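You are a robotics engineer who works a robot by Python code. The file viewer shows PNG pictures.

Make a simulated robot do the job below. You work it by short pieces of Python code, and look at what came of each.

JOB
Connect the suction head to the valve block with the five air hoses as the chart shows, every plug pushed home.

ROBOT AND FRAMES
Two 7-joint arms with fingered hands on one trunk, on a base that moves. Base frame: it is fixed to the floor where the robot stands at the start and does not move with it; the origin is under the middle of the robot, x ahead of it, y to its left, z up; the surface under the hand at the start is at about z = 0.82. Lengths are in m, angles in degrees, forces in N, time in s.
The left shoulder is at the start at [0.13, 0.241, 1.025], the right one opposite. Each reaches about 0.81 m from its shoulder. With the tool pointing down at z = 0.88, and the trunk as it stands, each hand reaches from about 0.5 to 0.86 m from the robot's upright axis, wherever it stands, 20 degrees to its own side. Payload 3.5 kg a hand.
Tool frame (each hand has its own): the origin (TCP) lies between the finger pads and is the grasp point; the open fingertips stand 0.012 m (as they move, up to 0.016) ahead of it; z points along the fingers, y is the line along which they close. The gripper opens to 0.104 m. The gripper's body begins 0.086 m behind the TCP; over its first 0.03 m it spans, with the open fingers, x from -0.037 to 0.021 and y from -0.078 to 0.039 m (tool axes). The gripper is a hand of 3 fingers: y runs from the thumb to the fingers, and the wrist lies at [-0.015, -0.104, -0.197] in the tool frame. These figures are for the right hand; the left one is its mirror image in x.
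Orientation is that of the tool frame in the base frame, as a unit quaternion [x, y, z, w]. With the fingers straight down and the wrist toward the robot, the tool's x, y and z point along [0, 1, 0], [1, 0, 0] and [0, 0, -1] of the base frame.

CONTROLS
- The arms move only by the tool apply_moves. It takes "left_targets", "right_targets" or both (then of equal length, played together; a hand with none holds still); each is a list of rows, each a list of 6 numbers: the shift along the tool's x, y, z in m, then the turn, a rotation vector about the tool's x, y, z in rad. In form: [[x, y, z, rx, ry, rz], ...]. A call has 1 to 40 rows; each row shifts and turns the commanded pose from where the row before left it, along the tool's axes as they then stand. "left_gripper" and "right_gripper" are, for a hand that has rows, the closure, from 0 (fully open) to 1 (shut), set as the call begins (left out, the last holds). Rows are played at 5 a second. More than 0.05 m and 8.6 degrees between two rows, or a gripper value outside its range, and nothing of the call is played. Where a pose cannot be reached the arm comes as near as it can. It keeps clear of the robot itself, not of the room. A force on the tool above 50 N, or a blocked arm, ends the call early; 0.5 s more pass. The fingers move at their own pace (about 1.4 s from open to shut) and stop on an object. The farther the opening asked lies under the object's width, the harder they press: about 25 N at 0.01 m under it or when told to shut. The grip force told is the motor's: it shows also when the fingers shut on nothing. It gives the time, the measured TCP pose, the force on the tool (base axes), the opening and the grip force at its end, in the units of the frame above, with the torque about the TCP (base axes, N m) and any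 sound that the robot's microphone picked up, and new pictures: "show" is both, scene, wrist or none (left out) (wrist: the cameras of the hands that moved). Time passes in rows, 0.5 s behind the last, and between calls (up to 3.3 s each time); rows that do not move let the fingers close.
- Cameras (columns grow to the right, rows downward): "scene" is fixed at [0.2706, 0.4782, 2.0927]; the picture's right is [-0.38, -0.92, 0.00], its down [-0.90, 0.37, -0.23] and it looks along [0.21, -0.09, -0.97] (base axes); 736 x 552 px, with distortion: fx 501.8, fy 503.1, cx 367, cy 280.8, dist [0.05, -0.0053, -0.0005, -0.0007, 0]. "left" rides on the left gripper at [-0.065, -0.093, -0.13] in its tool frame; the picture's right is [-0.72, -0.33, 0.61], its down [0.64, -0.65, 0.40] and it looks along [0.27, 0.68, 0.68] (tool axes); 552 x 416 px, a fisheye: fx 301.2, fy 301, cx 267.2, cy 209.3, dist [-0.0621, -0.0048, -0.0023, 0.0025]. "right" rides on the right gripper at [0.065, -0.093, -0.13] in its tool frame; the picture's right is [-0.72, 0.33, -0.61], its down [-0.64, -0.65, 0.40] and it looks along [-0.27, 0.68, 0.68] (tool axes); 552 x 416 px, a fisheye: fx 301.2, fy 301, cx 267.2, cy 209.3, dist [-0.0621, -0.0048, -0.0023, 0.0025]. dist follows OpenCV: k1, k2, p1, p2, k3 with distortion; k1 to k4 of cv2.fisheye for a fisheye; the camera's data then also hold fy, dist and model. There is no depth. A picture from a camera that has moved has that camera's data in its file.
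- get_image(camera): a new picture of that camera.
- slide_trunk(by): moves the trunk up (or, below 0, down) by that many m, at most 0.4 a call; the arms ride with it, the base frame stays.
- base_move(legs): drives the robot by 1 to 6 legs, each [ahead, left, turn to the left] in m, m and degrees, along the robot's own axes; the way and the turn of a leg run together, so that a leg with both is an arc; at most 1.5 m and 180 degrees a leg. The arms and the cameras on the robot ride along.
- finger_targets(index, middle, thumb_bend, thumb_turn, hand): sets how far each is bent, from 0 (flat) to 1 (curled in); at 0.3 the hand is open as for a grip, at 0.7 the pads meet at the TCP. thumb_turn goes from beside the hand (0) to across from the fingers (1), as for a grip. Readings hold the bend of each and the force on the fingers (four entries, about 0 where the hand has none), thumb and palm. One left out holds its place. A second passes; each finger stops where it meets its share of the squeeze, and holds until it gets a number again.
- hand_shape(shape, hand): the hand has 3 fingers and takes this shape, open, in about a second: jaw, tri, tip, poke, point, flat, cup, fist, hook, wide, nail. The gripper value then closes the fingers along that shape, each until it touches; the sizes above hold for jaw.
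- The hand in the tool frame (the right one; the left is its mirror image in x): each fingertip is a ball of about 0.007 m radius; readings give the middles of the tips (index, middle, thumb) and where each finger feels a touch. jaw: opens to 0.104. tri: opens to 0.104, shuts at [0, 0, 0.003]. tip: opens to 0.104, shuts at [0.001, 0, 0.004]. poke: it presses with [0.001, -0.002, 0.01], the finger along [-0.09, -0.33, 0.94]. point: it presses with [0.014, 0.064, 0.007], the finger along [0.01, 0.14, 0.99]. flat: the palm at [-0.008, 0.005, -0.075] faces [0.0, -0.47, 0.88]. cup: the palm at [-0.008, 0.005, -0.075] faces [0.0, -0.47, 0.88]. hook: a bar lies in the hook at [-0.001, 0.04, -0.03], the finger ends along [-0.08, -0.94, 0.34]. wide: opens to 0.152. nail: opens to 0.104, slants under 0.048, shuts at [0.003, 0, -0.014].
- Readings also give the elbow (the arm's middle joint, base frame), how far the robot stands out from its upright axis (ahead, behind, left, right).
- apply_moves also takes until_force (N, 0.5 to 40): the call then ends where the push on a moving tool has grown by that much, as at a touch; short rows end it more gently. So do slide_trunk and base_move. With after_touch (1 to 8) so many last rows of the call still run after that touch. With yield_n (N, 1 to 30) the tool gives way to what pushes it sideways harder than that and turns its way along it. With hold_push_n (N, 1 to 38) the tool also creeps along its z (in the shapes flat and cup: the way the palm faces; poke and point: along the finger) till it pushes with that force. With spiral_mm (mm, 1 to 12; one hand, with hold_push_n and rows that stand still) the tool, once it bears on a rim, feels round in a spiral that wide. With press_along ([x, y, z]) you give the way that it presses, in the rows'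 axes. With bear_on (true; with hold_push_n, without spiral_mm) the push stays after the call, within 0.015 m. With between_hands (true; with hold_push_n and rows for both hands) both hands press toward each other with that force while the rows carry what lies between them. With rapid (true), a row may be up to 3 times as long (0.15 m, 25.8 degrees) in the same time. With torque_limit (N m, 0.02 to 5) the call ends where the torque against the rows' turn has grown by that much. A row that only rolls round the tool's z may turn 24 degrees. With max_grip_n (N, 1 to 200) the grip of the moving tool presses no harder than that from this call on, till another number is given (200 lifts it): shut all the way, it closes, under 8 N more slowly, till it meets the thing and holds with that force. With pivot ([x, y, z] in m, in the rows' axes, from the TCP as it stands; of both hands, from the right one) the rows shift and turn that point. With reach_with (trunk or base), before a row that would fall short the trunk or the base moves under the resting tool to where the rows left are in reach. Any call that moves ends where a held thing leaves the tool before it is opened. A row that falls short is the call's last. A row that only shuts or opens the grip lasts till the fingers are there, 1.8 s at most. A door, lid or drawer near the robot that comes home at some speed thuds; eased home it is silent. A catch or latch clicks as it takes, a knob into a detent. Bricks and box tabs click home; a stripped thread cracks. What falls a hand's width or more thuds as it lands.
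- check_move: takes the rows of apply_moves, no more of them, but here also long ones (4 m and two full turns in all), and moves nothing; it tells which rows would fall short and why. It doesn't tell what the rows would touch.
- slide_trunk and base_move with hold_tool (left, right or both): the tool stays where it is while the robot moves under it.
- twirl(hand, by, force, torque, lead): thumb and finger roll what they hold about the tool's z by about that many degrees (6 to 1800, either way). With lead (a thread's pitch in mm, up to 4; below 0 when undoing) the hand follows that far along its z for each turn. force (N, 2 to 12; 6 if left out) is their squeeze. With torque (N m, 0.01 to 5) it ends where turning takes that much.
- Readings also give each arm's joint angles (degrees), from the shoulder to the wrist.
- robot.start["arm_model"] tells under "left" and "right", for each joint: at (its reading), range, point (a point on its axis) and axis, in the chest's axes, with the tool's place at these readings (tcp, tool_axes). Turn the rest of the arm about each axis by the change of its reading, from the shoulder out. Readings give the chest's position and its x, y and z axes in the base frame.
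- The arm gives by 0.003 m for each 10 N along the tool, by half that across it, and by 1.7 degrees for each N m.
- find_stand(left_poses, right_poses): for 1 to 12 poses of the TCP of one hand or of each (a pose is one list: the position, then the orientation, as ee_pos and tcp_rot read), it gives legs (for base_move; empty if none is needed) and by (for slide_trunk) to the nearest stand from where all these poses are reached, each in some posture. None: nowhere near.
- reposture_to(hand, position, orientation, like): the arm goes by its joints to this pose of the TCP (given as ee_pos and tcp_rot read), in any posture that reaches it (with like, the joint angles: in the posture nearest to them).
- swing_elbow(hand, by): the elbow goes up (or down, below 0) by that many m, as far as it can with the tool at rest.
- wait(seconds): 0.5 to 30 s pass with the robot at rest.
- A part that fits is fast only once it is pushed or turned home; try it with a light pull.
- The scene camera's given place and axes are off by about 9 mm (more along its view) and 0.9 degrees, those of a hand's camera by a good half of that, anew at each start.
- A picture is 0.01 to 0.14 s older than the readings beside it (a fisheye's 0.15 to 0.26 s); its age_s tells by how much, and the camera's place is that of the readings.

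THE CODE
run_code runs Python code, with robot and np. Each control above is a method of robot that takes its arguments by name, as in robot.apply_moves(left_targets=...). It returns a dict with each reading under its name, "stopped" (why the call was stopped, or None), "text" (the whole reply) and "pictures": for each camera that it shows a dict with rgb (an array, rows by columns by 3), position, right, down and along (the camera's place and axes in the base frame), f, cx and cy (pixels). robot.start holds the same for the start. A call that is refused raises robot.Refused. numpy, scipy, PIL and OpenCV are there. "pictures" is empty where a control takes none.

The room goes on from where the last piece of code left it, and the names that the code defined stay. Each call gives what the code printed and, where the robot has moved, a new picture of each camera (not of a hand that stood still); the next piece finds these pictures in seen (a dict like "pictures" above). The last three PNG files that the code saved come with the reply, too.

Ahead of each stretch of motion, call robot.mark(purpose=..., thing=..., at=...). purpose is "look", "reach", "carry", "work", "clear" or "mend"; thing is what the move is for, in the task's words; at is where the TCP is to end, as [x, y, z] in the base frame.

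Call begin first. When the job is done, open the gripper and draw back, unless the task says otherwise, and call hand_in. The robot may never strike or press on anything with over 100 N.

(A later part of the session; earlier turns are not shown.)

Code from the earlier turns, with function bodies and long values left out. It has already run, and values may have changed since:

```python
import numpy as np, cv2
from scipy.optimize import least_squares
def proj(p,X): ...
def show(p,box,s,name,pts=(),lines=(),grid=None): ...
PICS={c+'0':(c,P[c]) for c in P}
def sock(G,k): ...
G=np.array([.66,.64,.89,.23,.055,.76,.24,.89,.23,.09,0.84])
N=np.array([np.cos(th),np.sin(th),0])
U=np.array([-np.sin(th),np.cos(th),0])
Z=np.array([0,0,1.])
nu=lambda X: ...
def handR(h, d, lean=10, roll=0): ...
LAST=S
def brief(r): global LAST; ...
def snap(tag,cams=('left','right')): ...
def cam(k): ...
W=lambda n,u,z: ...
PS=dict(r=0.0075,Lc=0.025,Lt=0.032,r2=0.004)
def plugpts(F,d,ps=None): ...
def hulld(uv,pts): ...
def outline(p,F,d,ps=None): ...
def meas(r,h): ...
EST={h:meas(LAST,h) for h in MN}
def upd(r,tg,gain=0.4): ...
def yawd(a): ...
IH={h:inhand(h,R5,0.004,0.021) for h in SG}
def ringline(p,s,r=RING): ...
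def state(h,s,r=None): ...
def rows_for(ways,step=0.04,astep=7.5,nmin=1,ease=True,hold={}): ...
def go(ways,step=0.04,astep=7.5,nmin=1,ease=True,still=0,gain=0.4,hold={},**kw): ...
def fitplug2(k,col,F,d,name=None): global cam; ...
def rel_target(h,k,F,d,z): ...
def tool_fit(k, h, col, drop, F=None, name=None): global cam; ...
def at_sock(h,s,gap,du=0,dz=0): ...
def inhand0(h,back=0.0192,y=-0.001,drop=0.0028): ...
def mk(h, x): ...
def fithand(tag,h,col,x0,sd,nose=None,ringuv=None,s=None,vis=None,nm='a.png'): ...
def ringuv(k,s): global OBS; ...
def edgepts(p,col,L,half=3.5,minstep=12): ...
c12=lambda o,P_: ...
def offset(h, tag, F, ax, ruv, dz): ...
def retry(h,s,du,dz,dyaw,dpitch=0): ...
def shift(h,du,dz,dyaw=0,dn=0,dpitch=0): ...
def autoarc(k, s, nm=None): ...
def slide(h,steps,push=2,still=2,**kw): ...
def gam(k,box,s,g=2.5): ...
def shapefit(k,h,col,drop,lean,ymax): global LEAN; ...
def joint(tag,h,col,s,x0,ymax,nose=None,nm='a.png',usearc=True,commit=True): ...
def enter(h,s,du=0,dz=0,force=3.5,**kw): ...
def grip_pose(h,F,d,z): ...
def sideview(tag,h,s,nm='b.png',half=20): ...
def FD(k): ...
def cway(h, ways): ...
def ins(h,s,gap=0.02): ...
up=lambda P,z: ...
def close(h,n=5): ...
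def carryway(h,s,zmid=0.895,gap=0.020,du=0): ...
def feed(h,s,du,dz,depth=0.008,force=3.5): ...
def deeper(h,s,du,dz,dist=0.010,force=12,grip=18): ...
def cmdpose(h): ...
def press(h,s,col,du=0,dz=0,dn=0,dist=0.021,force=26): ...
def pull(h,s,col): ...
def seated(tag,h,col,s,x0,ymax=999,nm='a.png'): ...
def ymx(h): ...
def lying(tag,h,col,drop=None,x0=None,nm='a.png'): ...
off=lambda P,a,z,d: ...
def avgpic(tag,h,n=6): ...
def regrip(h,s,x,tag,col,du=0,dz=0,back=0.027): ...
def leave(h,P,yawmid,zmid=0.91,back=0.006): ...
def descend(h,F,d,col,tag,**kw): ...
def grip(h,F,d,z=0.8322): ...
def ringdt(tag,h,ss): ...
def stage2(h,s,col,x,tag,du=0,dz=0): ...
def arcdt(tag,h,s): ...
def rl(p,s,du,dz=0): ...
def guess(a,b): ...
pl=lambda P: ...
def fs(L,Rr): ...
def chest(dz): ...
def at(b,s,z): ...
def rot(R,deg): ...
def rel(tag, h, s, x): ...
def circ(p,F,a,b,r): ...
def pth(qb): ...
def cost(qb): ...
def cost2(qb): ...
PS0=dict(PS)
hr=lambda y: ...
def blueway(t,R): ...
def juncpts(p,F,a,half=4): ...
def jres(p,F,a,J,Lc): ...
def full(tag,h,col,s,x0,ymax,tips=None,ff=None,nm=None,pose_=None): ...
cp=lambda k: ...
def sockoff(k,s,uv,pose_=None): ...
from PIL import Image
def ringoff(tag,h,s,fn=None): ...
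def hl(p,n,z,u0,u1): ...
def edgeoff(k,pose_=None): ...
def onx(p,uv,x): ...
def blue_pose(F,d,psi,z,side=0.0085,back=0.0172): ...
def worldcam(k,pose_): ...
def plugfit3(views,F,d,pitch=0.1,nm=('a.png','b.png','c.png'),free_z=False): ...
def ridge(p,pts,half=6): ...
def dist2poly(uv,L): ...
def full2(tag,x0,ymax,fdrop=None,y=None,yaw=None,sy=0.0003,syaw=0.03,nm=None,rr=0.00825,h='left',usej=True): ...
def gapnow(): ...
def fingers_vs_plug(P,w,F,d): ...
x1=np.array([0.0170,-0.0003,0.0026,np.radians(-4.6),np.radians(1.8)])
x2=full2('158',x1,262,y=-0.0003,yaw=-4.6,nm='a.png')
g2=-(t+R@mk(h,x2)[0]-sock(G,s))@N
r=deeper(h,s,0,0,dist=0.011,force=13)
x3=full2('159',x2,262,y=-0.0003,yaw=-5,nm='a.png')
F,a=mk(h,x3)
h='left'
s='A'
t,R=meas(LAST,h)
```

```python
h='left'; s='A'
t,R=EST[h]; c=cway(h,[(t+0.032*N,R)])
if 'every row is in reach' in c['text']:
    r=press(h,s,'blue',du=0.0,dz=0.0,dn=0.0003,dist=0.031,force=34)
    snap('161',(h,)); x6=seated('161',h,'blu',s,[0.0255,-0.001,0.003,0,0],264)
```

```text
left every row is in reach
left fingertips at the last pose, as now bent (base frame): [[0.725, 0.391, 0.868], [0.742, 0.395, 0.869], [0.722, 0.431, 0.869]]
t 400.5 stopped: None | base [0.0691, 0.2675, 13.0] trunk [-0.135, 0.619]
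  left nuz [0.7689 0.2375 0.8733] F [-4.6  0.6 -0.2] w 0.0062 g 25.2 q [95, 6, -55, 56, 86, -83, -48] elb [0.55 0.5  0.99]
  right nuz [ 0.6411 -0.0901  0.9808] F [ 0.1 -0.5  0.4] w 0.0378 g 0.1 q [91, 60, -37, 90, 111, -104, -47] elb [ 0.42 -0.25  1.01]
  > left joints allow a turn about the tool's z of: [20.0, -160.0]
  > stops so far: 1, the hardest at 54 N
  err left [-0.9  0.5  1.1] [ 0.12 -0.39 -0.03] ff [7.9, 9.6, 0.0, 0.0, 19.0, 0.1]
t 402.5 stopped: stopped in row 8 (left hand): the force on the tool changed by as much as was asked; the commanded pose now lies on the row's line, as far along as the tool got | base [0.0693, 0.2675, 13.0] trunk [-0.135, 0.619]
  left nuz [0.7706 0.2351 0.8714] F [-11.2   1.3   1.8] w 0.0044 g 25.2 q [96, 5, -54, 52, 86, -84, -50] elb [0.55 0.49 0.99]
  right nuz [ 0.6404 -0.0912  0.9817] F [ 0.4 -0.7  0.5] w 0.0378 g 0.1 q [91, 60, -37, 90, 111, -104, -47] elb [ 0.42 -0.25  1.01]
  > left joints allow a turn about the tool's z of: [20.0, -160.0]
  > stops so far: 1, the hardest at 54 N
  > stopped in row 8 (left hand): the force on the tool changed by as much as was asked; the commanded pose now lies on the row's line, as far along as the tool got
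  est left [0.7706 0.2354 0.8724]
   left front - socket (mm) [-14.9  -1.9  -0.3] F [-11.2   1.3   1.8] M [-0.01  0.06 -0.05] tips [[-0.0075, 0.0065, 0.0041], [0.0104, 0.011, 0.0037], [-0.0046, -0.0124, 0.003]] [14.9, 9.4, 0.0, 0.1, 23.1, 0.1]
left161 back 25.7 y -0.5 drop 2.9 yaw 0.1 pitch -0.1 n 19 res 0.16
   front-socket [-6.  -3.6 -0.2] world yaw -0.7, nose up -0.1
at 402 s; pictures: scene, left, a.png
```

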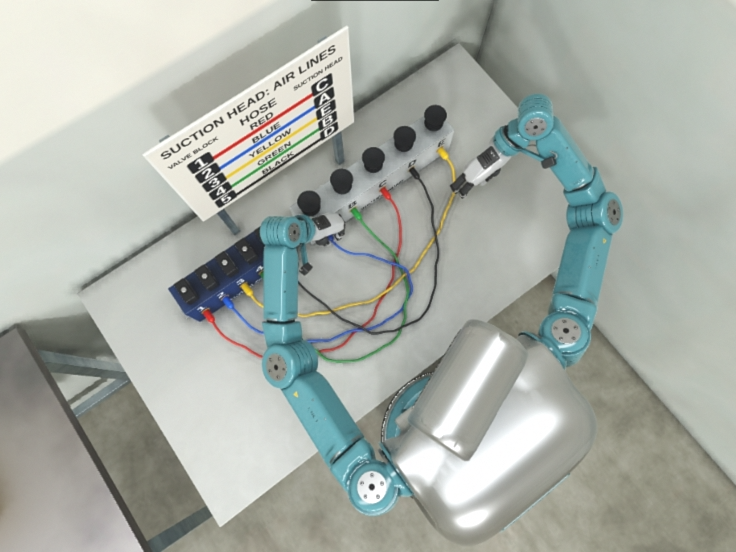

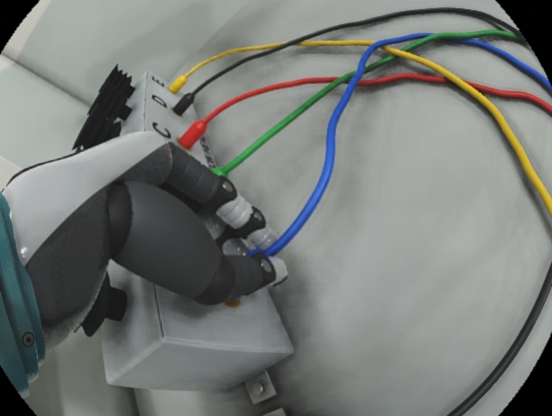

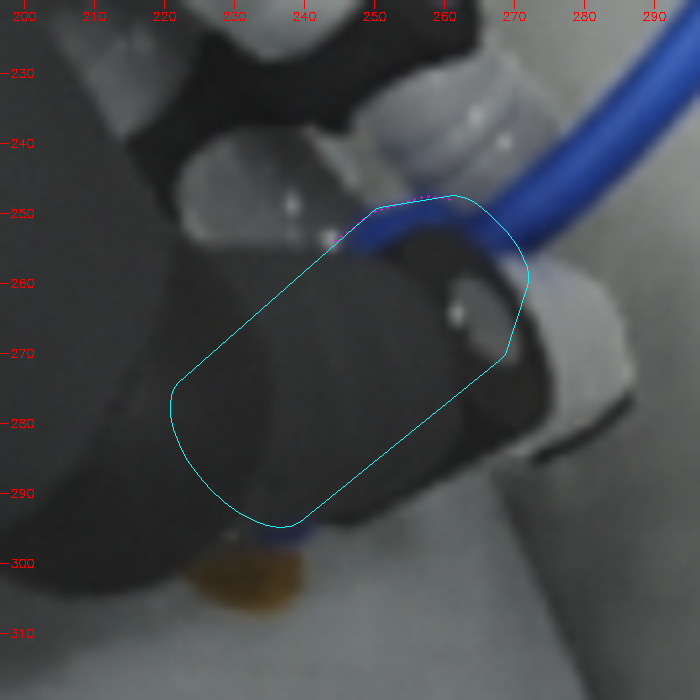

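```python
h='left'; s='A'
print(LAST['text'])
snap('162',(h,)); p=avgpic('162',h,6)
t,R=meas(LAST,h); print(nu(t),nu(cp('left162')[0]))
pL=worldcam('left162a',(t,R))
uv=autoarc('left162a','A')
q=dict(pL); q['rgb']=(255*(pL['rgb']/255.)**0.6).astype(np.uint8)
S_=sock(G,'A')
show(q,(205,230,295,320),10,'a.png',lines=[ringline(pL,'A'),outline(pL,S_-0.0055*N,N)],grid=10)
show(q,(205,230,295,320),10,'b.png',grid=10)
```

```text
time: 402.5
left_ee_pos: [0.6981, 0.4022, 0.8714]
left_tcp_rot: [0.994, 0.108, 0.015, -0.003]
left_wrist_force: [-11.2, -1.2, 1.8]
left_moment: [-0.02, 0.06, -0.05]
left_width: 0.0044
left_grasp_force: 25.2
left_shape: jaw
left_bend: [0.7, 0.67, 0.67, 1.0]
left_finger forces: [14.9, 9.4, 0.0, 0.1, 23.1, 0.1]
left_fingertips: [[-0.0075, 0.0065, 0.0041], [0.0104, 0.011, 0.0037], [-0.0046, -0.0124, 0.003]]
left_touch: [[-0.0049, 0.0059, 0.0041], [0.0119, 0.0067, 0.0046], [-0.002, -0.0082, 0.0028]]
left_joint angles: [96.1, 4.9, -54.0, 51.8, 85.9, -84.1, -50.0]
left_elbow: [0.4303, 0.5991, 0.9928]
right_ee_pos: [0.6445, 0.055, 0.9817]
right_tcp_rot: [-0.047, 0.999, 0.0, 0.017]
right_wrist_force: [0.6, -0.6, 0.5]
right_moment: [0.01, -0.01, 0.0]
right_width: 0.0378
right_grasp_force: 0.1
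right_shape: jaw
right_bend: [0.55, 0.55, 0.55, 1.0]
right_finger forces: [0.1, 0.1, 0.1, 0.0, 0.0, 0.1]
right_fingertips: [[0.0055, 0.0262, 0.0038], [-0.0104, 0.0254, 0.0043], [0.0006, -0.0262, 0.0036]]
right_joint angles: [90.7, 60.3, -36.9, 89.6, 111.1, -104.2, -46.7]
right_elbow: [0.4643, -0.1516, 1.0078]
left joints allow a turn about the tool's z of: [20.0, -160.0]
trunk travel left (down, up): [-0.135, 0.619]
robot x, y, heading: [0.0693, 0.2675, 13.0]
stands out: [0.703, 0.24, 0.321, 0.564]
chest position: [0.175, 0.2899, 1.041]
chest axes: [[0.9313, 0.2137, -0.295], [-0.2237, 0.9747, -0.0001], [0.2875, 0.0661, 0.9555]]
stops so far: 1, the hardest at 54 N
stopped in row 8 (left hand): the force on the tool changed by as much as was asked; the commanded pose now lies on the row's line, as far along as the tool got
t None
[0.7706 0.2354 0.8724] [0.7706 0.2356 0.8734]
left162a A ring shift [-0.88 -0.77] 34
at 402 s; pictures: a.png, b.png
```

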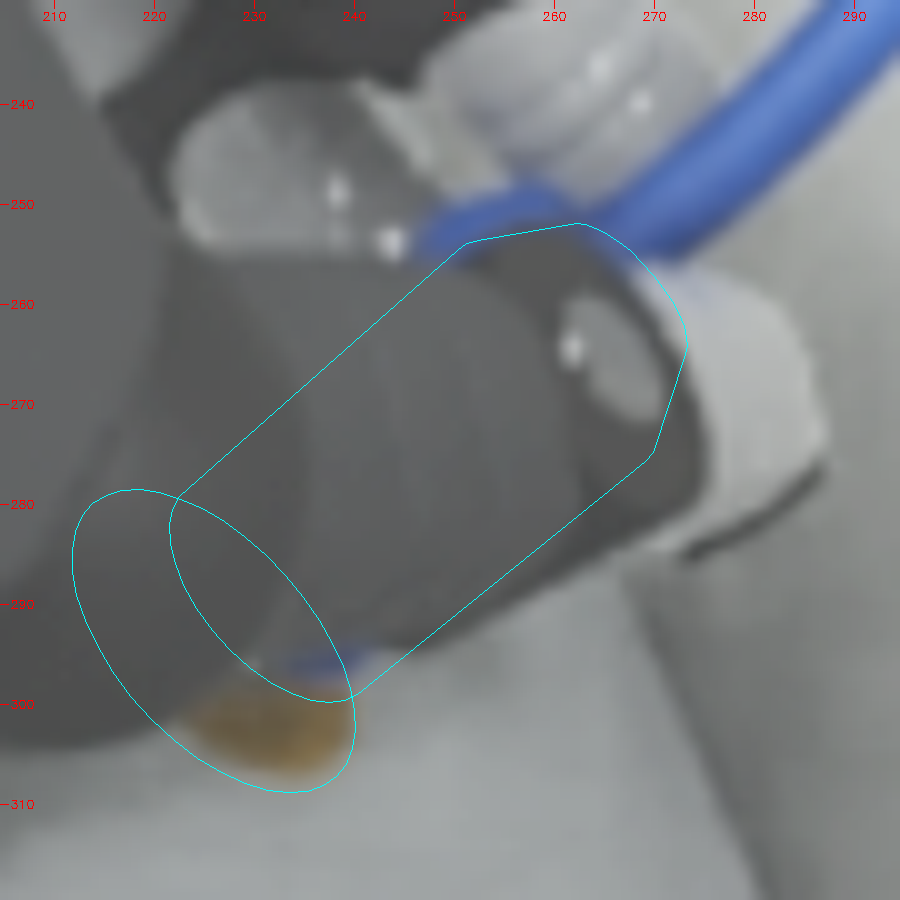

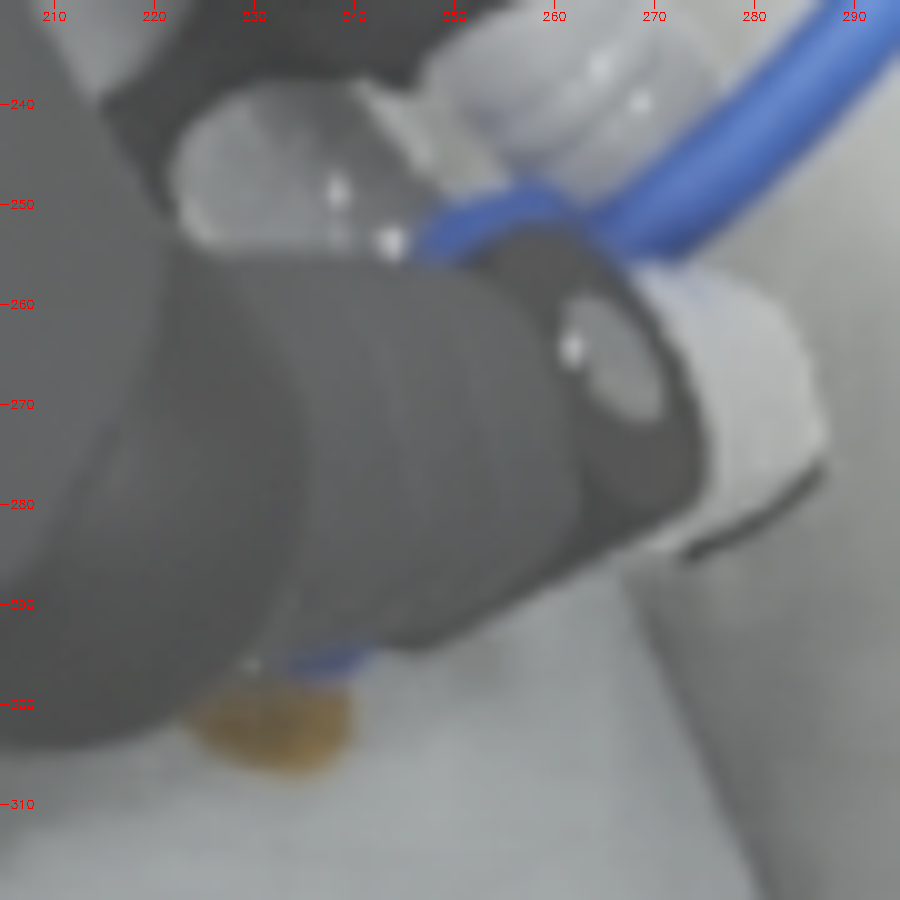

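```python
h='left'; s='A'
def rawmove(h,shifts,still=3,**kw):
    R=EST[h][1]; rows=[[*map(float,R.T@W(*v)),0,0,0] for v in shifts]+[[0.]*6]*still
    r=brief(robot.apply_moves(**{h+'_targets':rows},**kw)); upd(r,{h:None})
    print('  mean F',nu(np.array(r.get(h+'_mean force',[0,0,0]))).round(1),'M',nu(np.array(r[h+'_moment'])).round(2),r[h+'_fingertips'],r[h+'_finger forces'])
    return r
robot.mark(purpose='work',thing='straighten the blue plug and press it home in port A',at=(EST[h][0]+0.005*N+0.002*U).tolist())
r=rawmove(h,[(0,0.002,0)]+[(0.0027,0.0007,0)]*3,still=4,until_force=28)
snap('163',(h,)); t,R=meas(LAST,h); pL=worldcam('left163',(t,R)); autoarc('left163','A')
q=dict(pL); q['rgb']=(255*(pL['rgb']/255.)**0.6).astype(np.uint8)
show(q,(205,230,295,320),10,'a.png',lines=[ringline(pL,'A'),outline(pL,S_-0.004*N,N)],grid=10)
```

```text
t 404.2 stopped: None | base [0.069, 0.2675, 13.0] trunk [-0.135, 0.619]
  left nuz [0.7753 0.2384 0.8725] F [-19.6  -3.5  -0.9] w 0.0036 g 24.7 q [97, 4, -54, 50, 86, -84, -51] elb [0.56 0.49 0.99]
  right nuz [ 0.641  -0.0908  0.9812] F [ 0.3  0.4 -0.4] w 0.0378 g 0.1 q [91, 60, -37, 90, 111, -104, -47] elb [ 0.42 -0.25  1.01]
  > left joints allow a turn about the tool's z of: [10.0, -160.0]
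  > heard: snap
  > stops so far: 1, the hardest at 54 N
  est left [0.7753 0.2379 0.8727]
  mean F [-18.8  -3.1   0.1] M [-0.03  0.06 -0.11] [[-0.0091, 0.0082, 0.0039], [0.0108, 0.0124, 0.0047], [-0.0037, -0.0115, 0.0023]] [19.0, 11.6, 0.0, 0.0, 22.2, 0.1]
left163 A ring shift [ 0.94 -1.11] 29
at 404 s; pictures: scene, left, a.png
```

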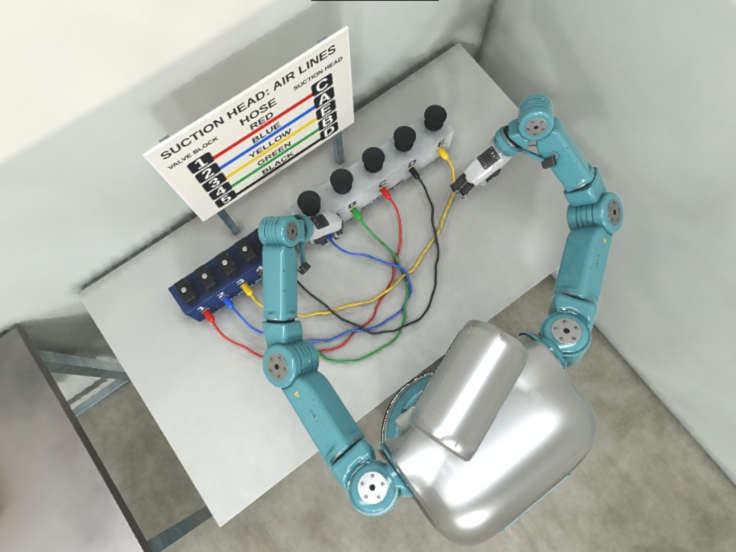

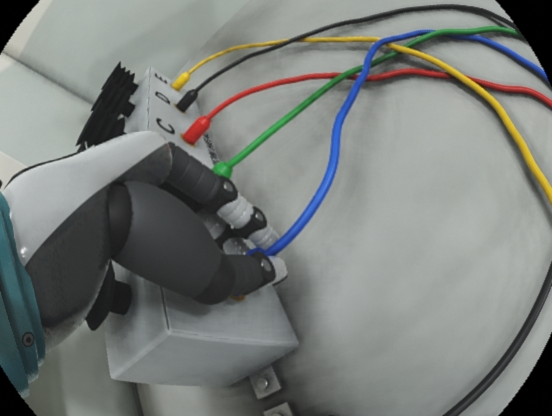

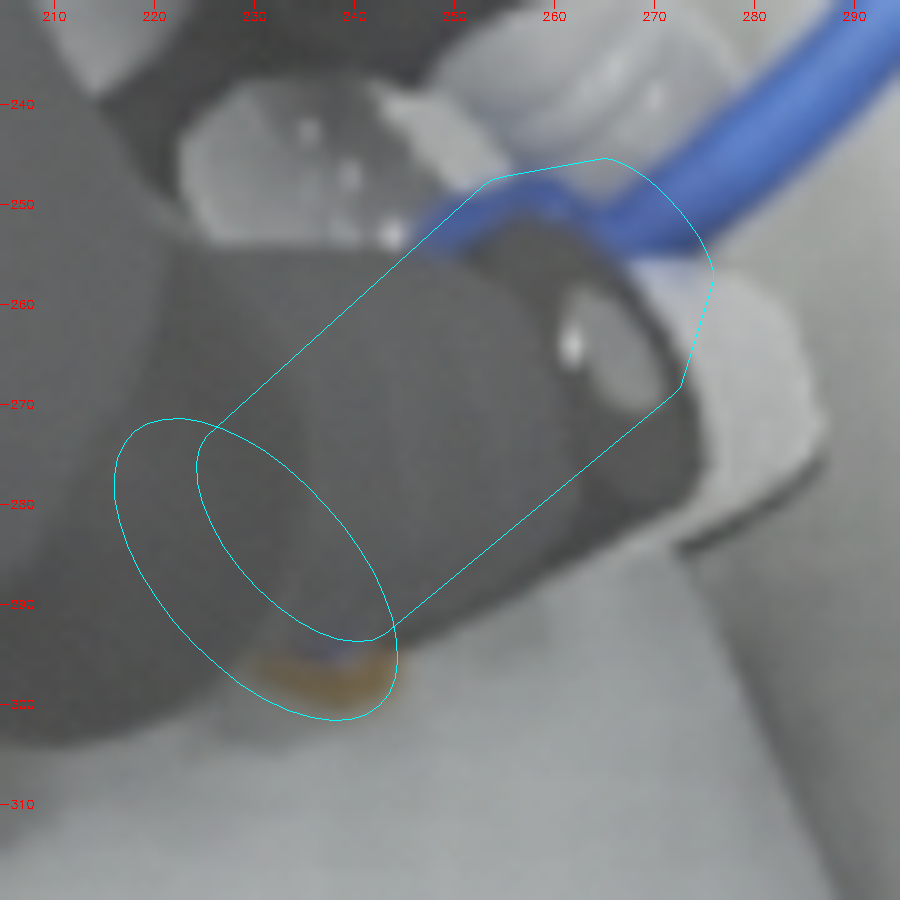

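```python
h='left'; s='A'
t,R=meas(LAST,h); tc=cmdpose(h)[0]+0.003*U; EST[h]=(tc,R)
robot.mark(purpose='work',thing='light pull on blue plug in port A',at=(t-0.002*N).tolist())
r=go({h:[(t-0.0048*N,R)]},step=0.003,ease=False,until_force=14); state(h,s)
snap('164',(h,)); t,R=meas(LAST,h); pL=worldcam('left164',(t,R))
q=dict(pL); q['rgb']=(255*(pL['rgb']/255.)**0.6).astype(np.uint8)
show(q,(205,230,295,320),10,'a.png',lines=[ringline(pL,'A'),outline(pL,S_-0.0005*N,N)],grid=10)
```

```text
t 405.6 stopped: None | base [0.0693, 0.2676, 13.0] trunk [-0.135, 0.619]
  left nuz [0.7727 0.2382 0.872 ] F [ 7.3 -2.3  1.5] w 0.0036 g 24.9 q [95, 6, -54, 55, 85, -83, -48] elb [0.55 0.5  0.99]
  right nuz [ 0.6413 -0.0906  0.9789] F [ 1.2 -0.5  0.4] w 0.0378 g 0.0 q [91, 60, -37, 90, 111, -104, -47] elb [ 0.42 -0.25  1.01]
  > left joints allow a turn about the tool's z of: [20.0, -160.0]
  > stops so far: 1, the hardest at 54 N
  err left [ 2.2  0.9 -1. ] [ 0.05 -0.77  0.85] ff [7.5, 11.7, 0.0, 0.1, 18.1, 0.0]
   left front - socket (mm) [-14.1   1.1  -0.2] F [ 7.3 -2.3  1.5] M [-0.02 -0.01 -0.09] tips [[-0.0081, 0.0055, 0.004], [0.0118, 0.0125, 0.0046], [-0.0019, -0.0106, 0.0022]] [7.5, 11.7, 0.0, 0.1, 18.1, 0.0]
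at 406 s; pictures: scene, a.png
```

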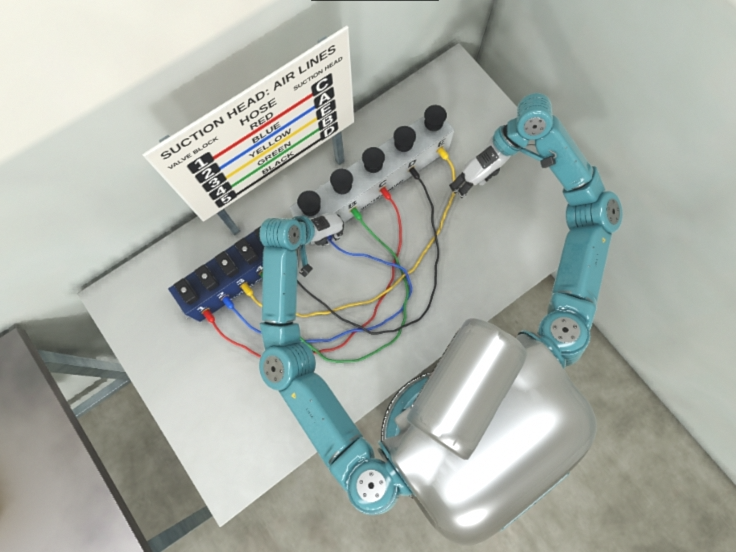

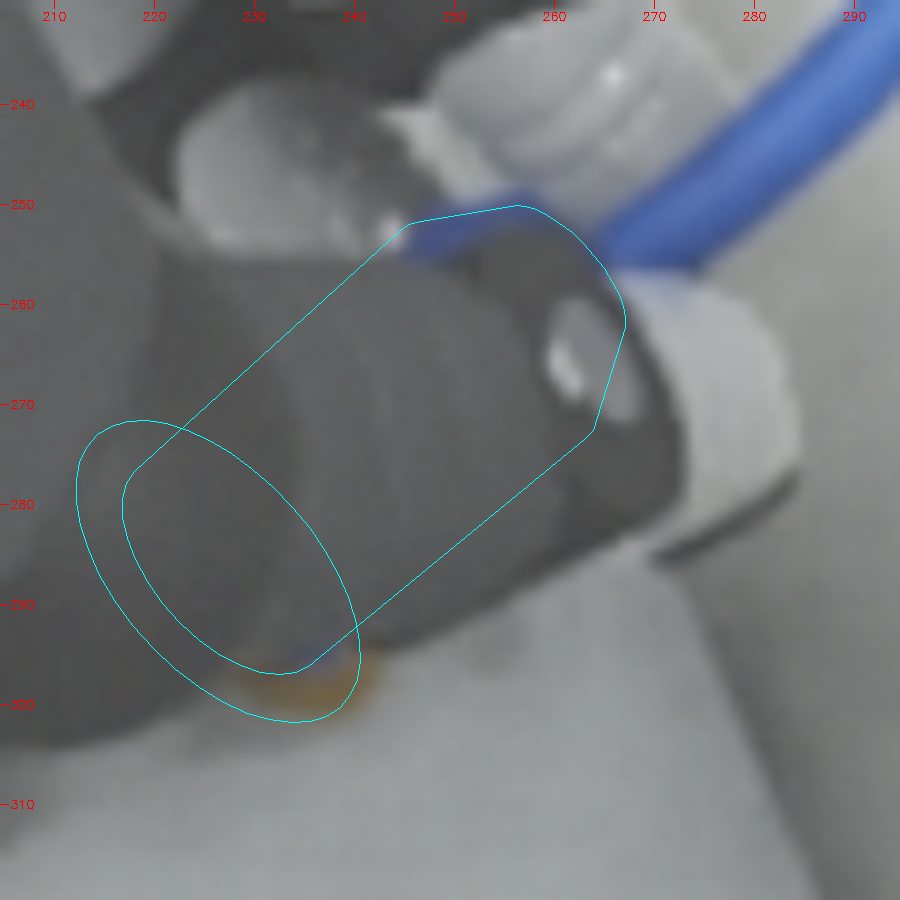

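```python
h='left'
EST[h]=cmdpose(h); t,R=EST[h]
PLk=(W(0.585,0.40,0.99),handR(h,yawd(8),2))
way=[(t+0.030*Z-0.006*N,R),(t+0.075*Z-0.055*N+0.035*U,handR(h,yawd(2),2)),PLk]
rw=rows_for({h:way},step=0.035,hold={h:2}); n_=len(rw['left_targets'])
c=robot.check_move(**rw); print(c['text'])
if 'every row is in reach' in c['text']:
    robot.mark(purpose='clear',thing='let go of the blue plug and draw back',at=PLk[0].tolist())
    rw['left_targets']+=[[0.]*6]*2
    r=brief(robot.apply_moves(**rw,right_targets=[[0.]*6]*(n_+2),left_gripper=0.0,right_gripper=0.0)); upd(r,{h:PLk})
    snap('165',('scene','left','right'))
```

```text
every row is in reach
left fingertips at the last pose, as now bent (base frame): [[0.476, 0.513, 0.987], [0.497, 0.515, 0.987], [0.475, 0.531, 0.988]]
t 414.5 stopped: None | base [0.0691, 0.2675, 13.0] trunk [-0.135, 0.619]
  left nuz [0.5861 0.4001 0.9923] F [-1.  -0.1  0.6] w 0.097 g 0.2 q [91, 43, -35, 115, 104, -98, -11] elb [0.48 0.67 0.99]
  right nuz [ 0.6402 -0.091   0.9806] F [0.8 0.3 0.1] w 0.0992 g 0.0 q [91, 60, -37, 90, 111, -104, -47] elb [ 0.42 -0.25  1.01]
  > left joints allow a turn about the tool's z of: [150.0, -210.0]
  > right joints allow a turn about the tool's z of: [230.0, -110.0]
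  > stops so far: 1, the hardest at 54 N
  err left [ 0.5 -0.6  2.4] [ 0.23  0.34 -0.52] ff [0.0, 0.0, 0.0, 0.0, 0.1, 0.0]
at 415 s; pictures: scene, right, left
```

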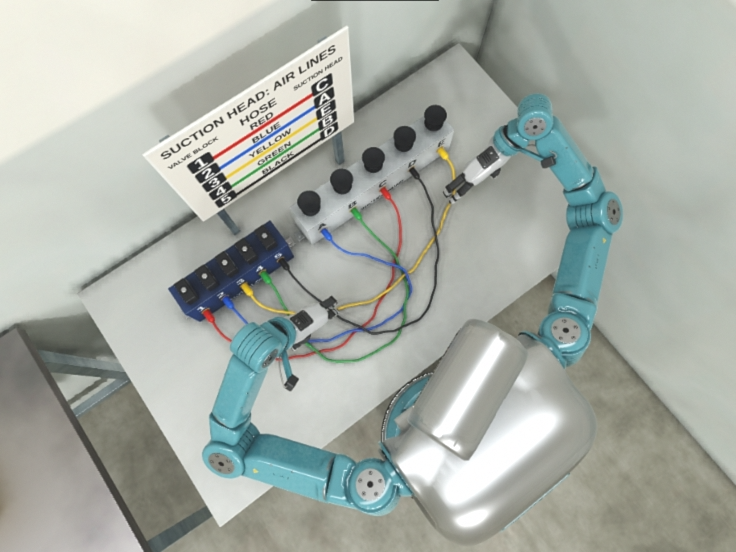

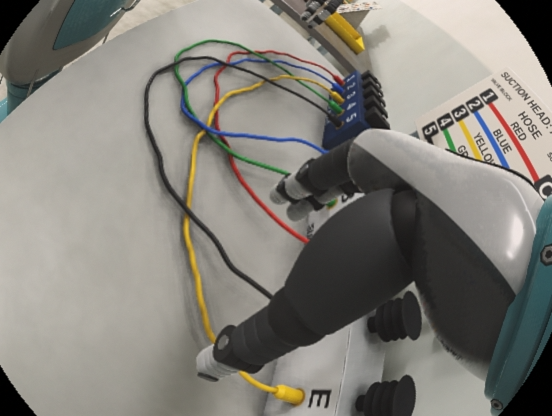

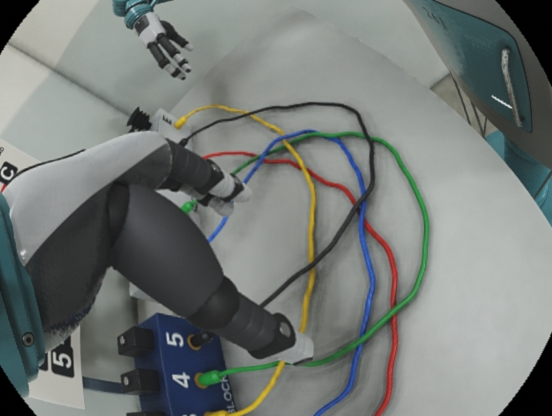

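```python
ps=[robot.get_image(camera='scene')['pictures']['scene'] for i in range(6)]
p=dict(ps[0]); p['rgb']=np.mean([q['rgb'] for q in ps],0).round().astype(np.uint8); PICS['scene166']=('scene',p); sF=cam('scene166')
CC={'1':'red','2':'blu','3':'yel','4':'gre','5':'blk','A':'blu','B':'gre','C':'red','D':'blk','E':'yel'}
tiles=[]
for s_,col in CC.items():
    S_=sock(G,s_); x=np.zeros(2)
    if col=='blk': PS.update(r=0.0079,r2=0.0048)
    for half in(3,2,1.5):
        F=S_-x[0]*N+x[1]*U; c=edgepts(sF,col,outline(sF,F,N),half); c=c[np.linalg.norm(c-proj(sF,F-N*0.035),axis=1)>2.0]
        x=least_squares(lambda x:hulld(proj(sF,plugpts(S_-x[0]*N+x[1]*U,N)),c),x,x_scale=0.001,loss='cauchy',f_scale=0.5).x
    print(s_,col,'gap %.1f mm, side %.1f'%tuple(x*1e3),len(c))
    m=proj(sF,S_-0.012*N).astype(int); tiles.append(show(sF,(m[0]-16,m[1]-18,m[0]+16,m[1]+14),8,None,lines=[outline(sF,S_,N)])); PS.update(PS0)
Image.fromarray(np.vstack([np.hstack(tiles[:5]),np.hstack(tiles[5:])])).save('a.png')
show(sF,(130,20,480,380),3.6,'b.png')
```

```text
1 red gap 1.0 mm, side 0.8 35
2 blu gap 2.7 mm, side 0.3 37
3 yel gap 0.8 mm, side 0.3 35
4 gre gap 3.9 mm, side 0.7 34
5 blk gap 1.7 mm, side -0.1 25
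A blu gap 2.8 mm, side -0.1 33
B gre gap 2.3 mm, side 0.6 33
C red gap 1.7 mm, side 0.9 33
D blk gap 1.0 mm, side 0.8 32
E yel gap 1.2 mm, side 0.6 32
at 418 s; pictures: a.png, b.png
```

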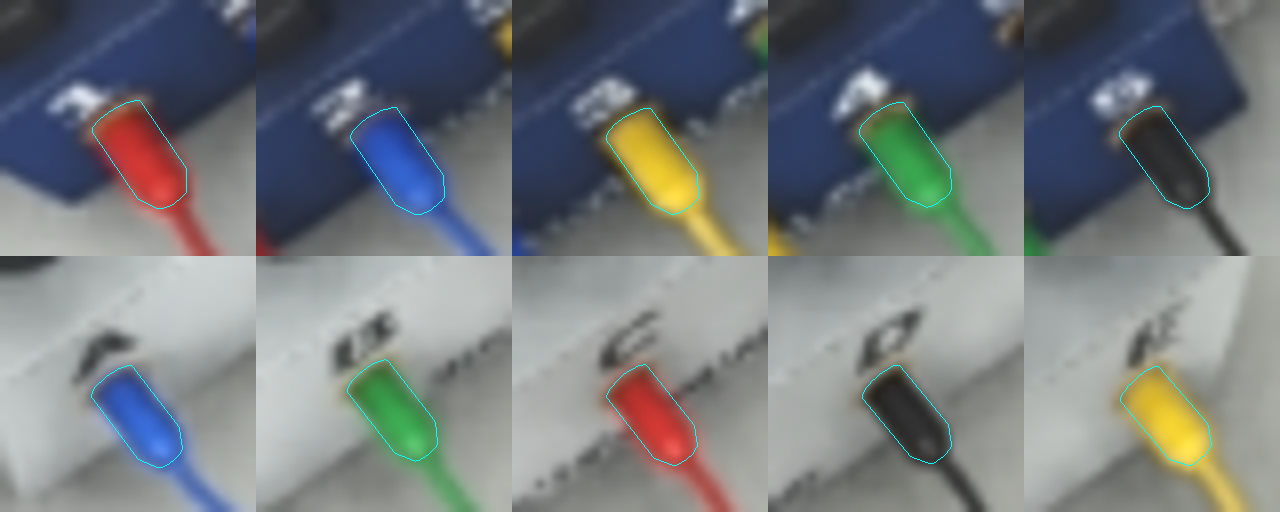

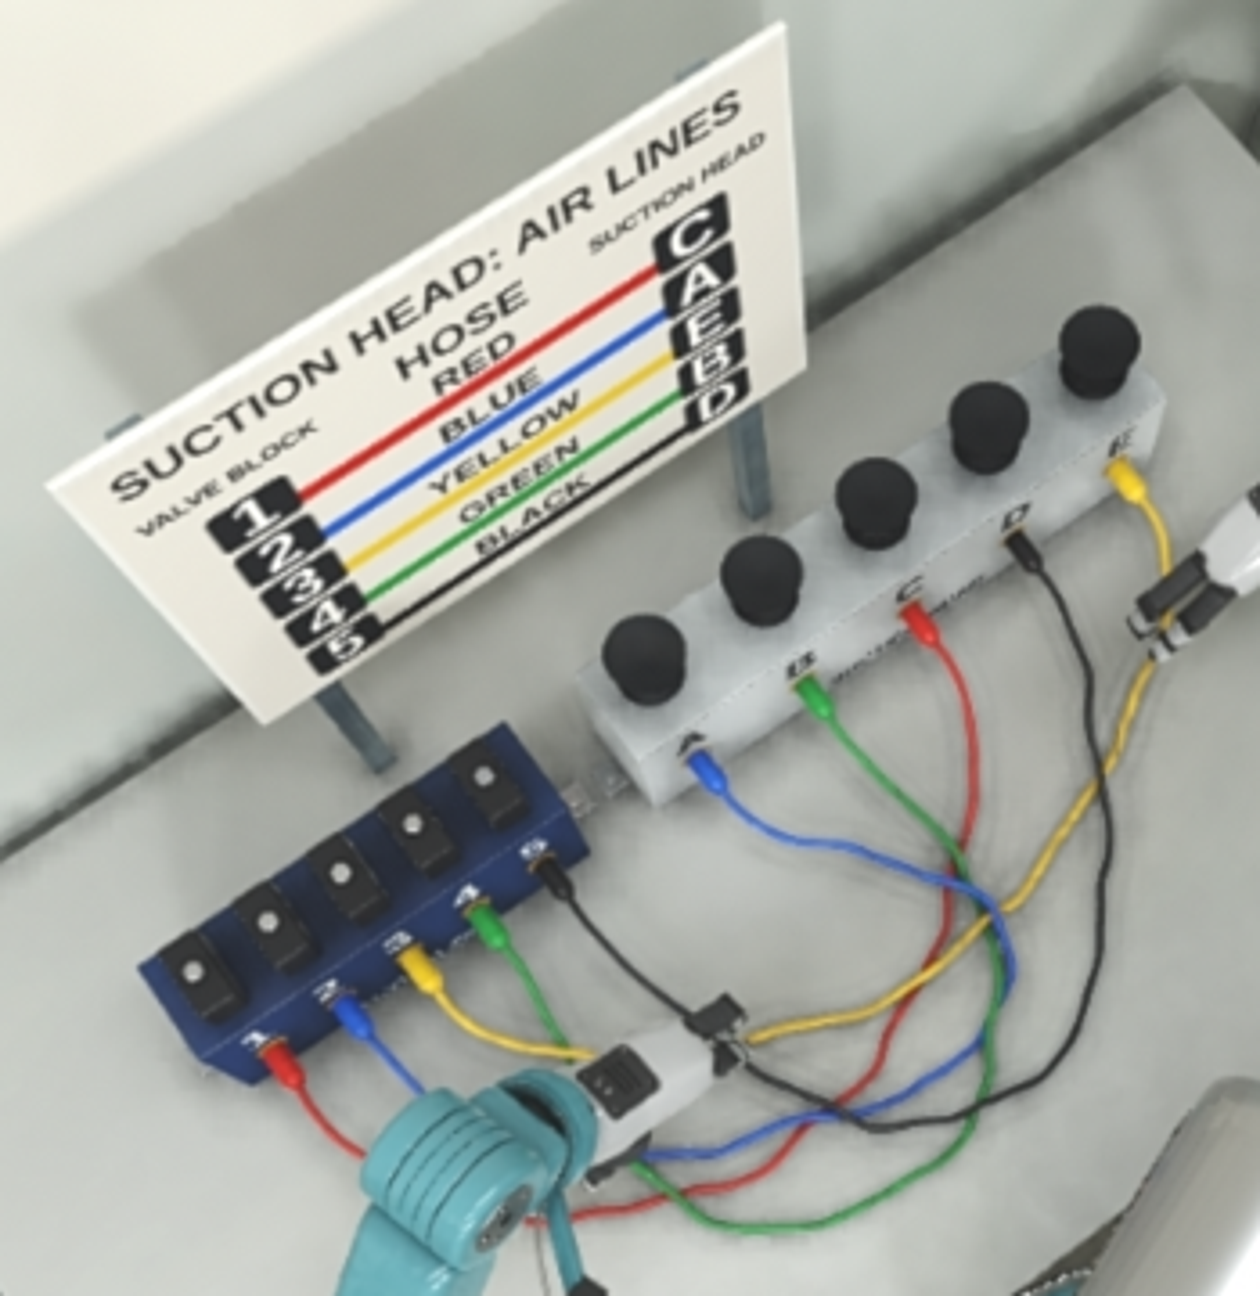

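```python
avgpic('165','left',5); avgpic('165','right',5)
pL=worldcam('left165a',meas(LAST,'left')); pR=worldcam('right165a',meas(LAST,'right'))
def tile(p,s_,w=22):
    S_=sock(G,s_); m=proj(p,S_-0.012*N).astype(int); q=dict(p); q['rgb']=(255*(p['rgb']/255.)**0.75).astype(np.uint8)
    return show(q,(m[0]-w,m[1]-w,m[0]+w,m[1]+w),200/w,None,lines=[outline(p,S_,N)]),show(q,(m[0]-w,m[1]-w,m[0]+w,m[1]+w),200/w,None)
T_=[tile(pL,'4',25),tile(pL,'5',25),tile(pR,'E',25)]
Image.fromarray(np.vstack([np.hstack([t_[0] for t_ in T_]),np.hstack([t_[1] for t_ in T_])])).save('a.png')
show(pR,(315,60,375,135),14,'b.png',lines=[outline(pR,sock(G,s_),N) for s_ in '12345'])
show(cam('left133') if 'left133' in PICS else cam('left128'),(190,320,300,416),10,'c.png')
```

```text
t None
t None
at 422 s; pictures: a.png, b.png, c.png
```

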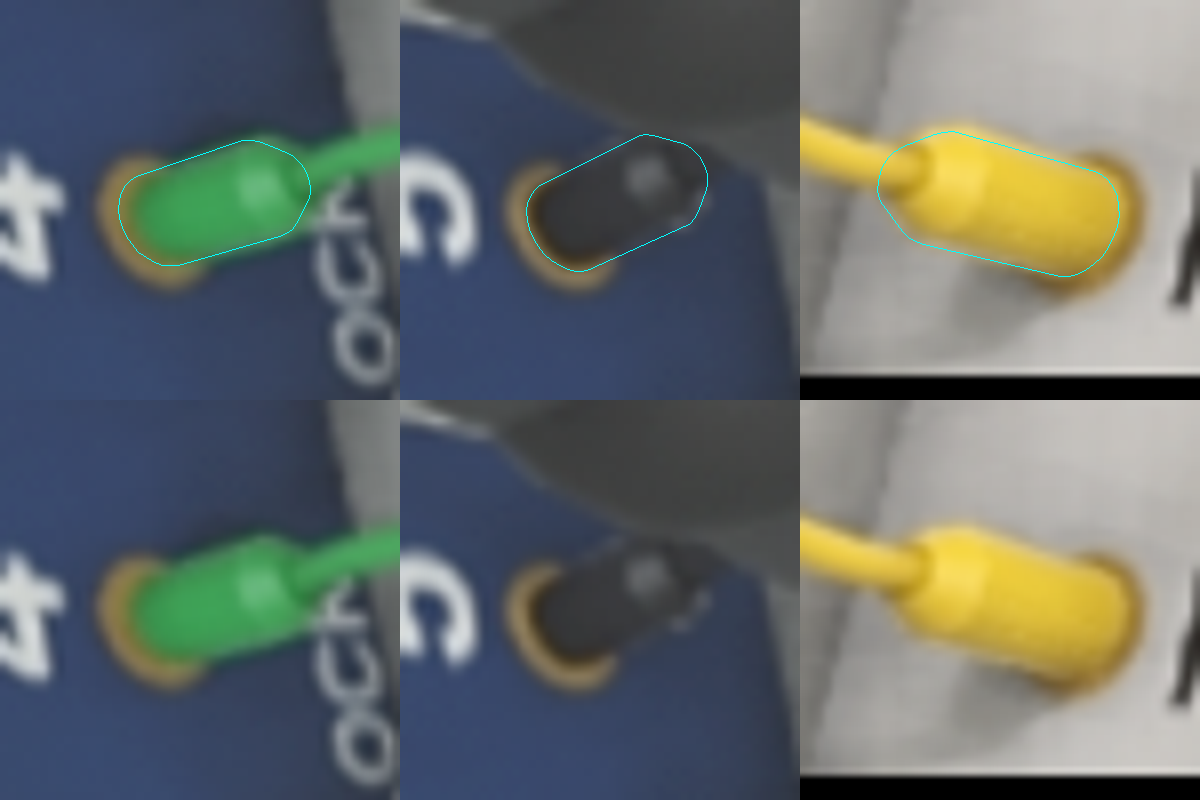

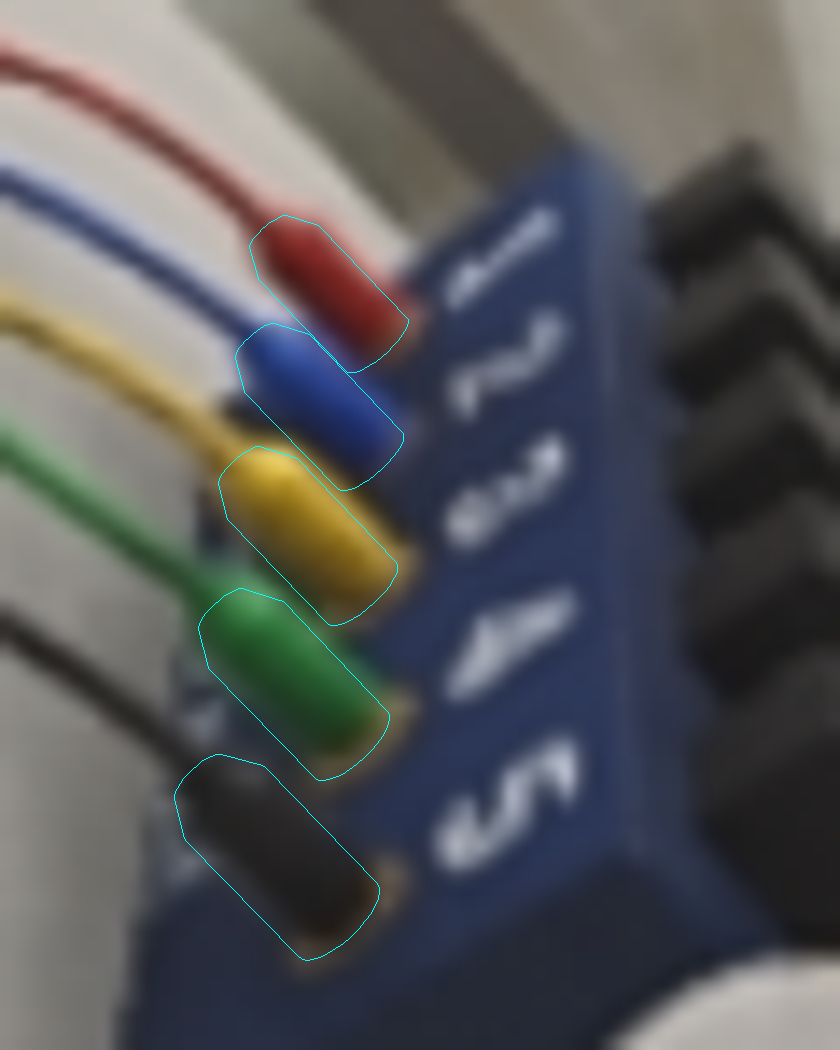

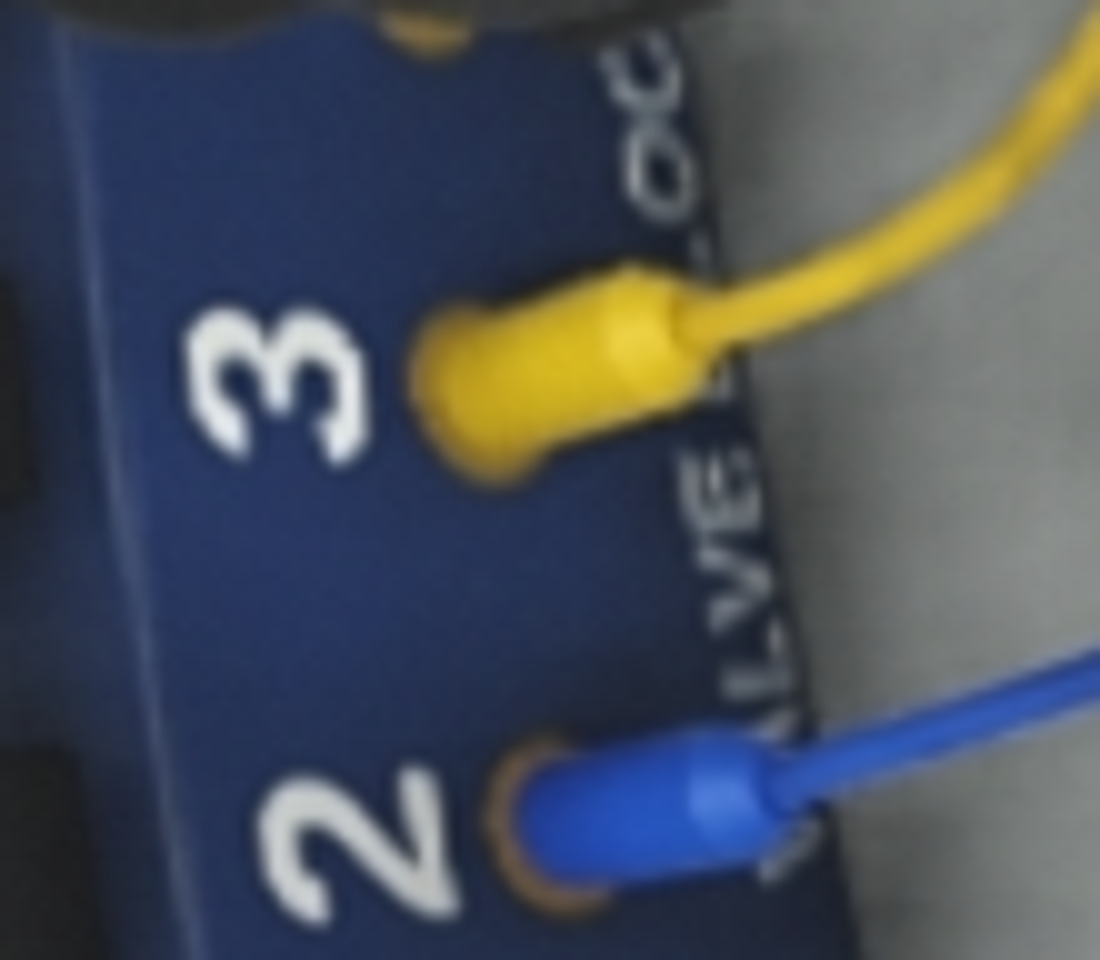

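```python
def seatfit(p,s_,col):
    S_=sock(G,s_); x=np.zeros(2)
    if col=='blk': PS.update(r=0.0079,r2=0.0048)
    ax=proj(p,S_)-proj(p,S_-0.01*N); ax/=np.linalg.norm(ax)
    out=[]
    for part in('front','rear'):
        x=np.zeros(2)
        for half in(3,2):
            F=S_-x[0]*N+x[1]*U; c=edgepts(p,col,outline(p,F,N),half); rr=0.0045/np.linalg.norm(F-p['position'])*p['f']
            c=c[np.linalg.norm(c-proj(p,F-N*0.036),axis=1)>rr]; m=(c-proj(p,F-0.014*N))@ax
            c=c[m>0] if part=='front' else c[m<0]
            x=least_squares(lambda x:hulld(proj(p,plugpts(S_-x[0]*N+x[1]*U,N)),c),x,x_scale=0.001,loss='cauchy',f_scale=0.5).x
        out.append(x[0]*1e3)
    PS.update(PS0); print(s_,col,'gap by front %.1f, by rear %.1f, mean %.1f'%(*out,np.mean(out)))
seatfit(pL,'4','gre')
p153=worldcam('left155',cp('left155')); seatfit(p153,'B','gre')
p128=cam('left128'); seatfit(p128,'2','blu'); seatfit(p128,'3','yel')
p120=cam('left122'); seatfit(p120,'1','red')
seatfit(pR,'E','yel')
S_=sock(G,'4'); m=proj(pL,S_-0.014*N).astype(int)
Image.fromarray(np.hstack([show(pL,(m[0]-24,m[1]-18,m[0]+26,m[1]+18),8,None,lines=[outline(pL,S_-g_*N,N)]) for g_ in(0.001,0.004,0.007)])).save('a.png')
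```

```text
4 gre gap by front 3.3, by rear 3.1, mean 3.2
B gre gap by front 1.1, by rear 1.4, mean 1.3
2 blu gap by front 1.0, by rear -0.2, mean 0.4
3 yel gap by front -3.4, by rear 0.5, mean -1.5
1 red gap by front 2.1, by rear 2.5, mean 2.3
E yel gap by front -2.9, by rear -1.3, mean -2.1
at 422 s; pictures: a.png
```

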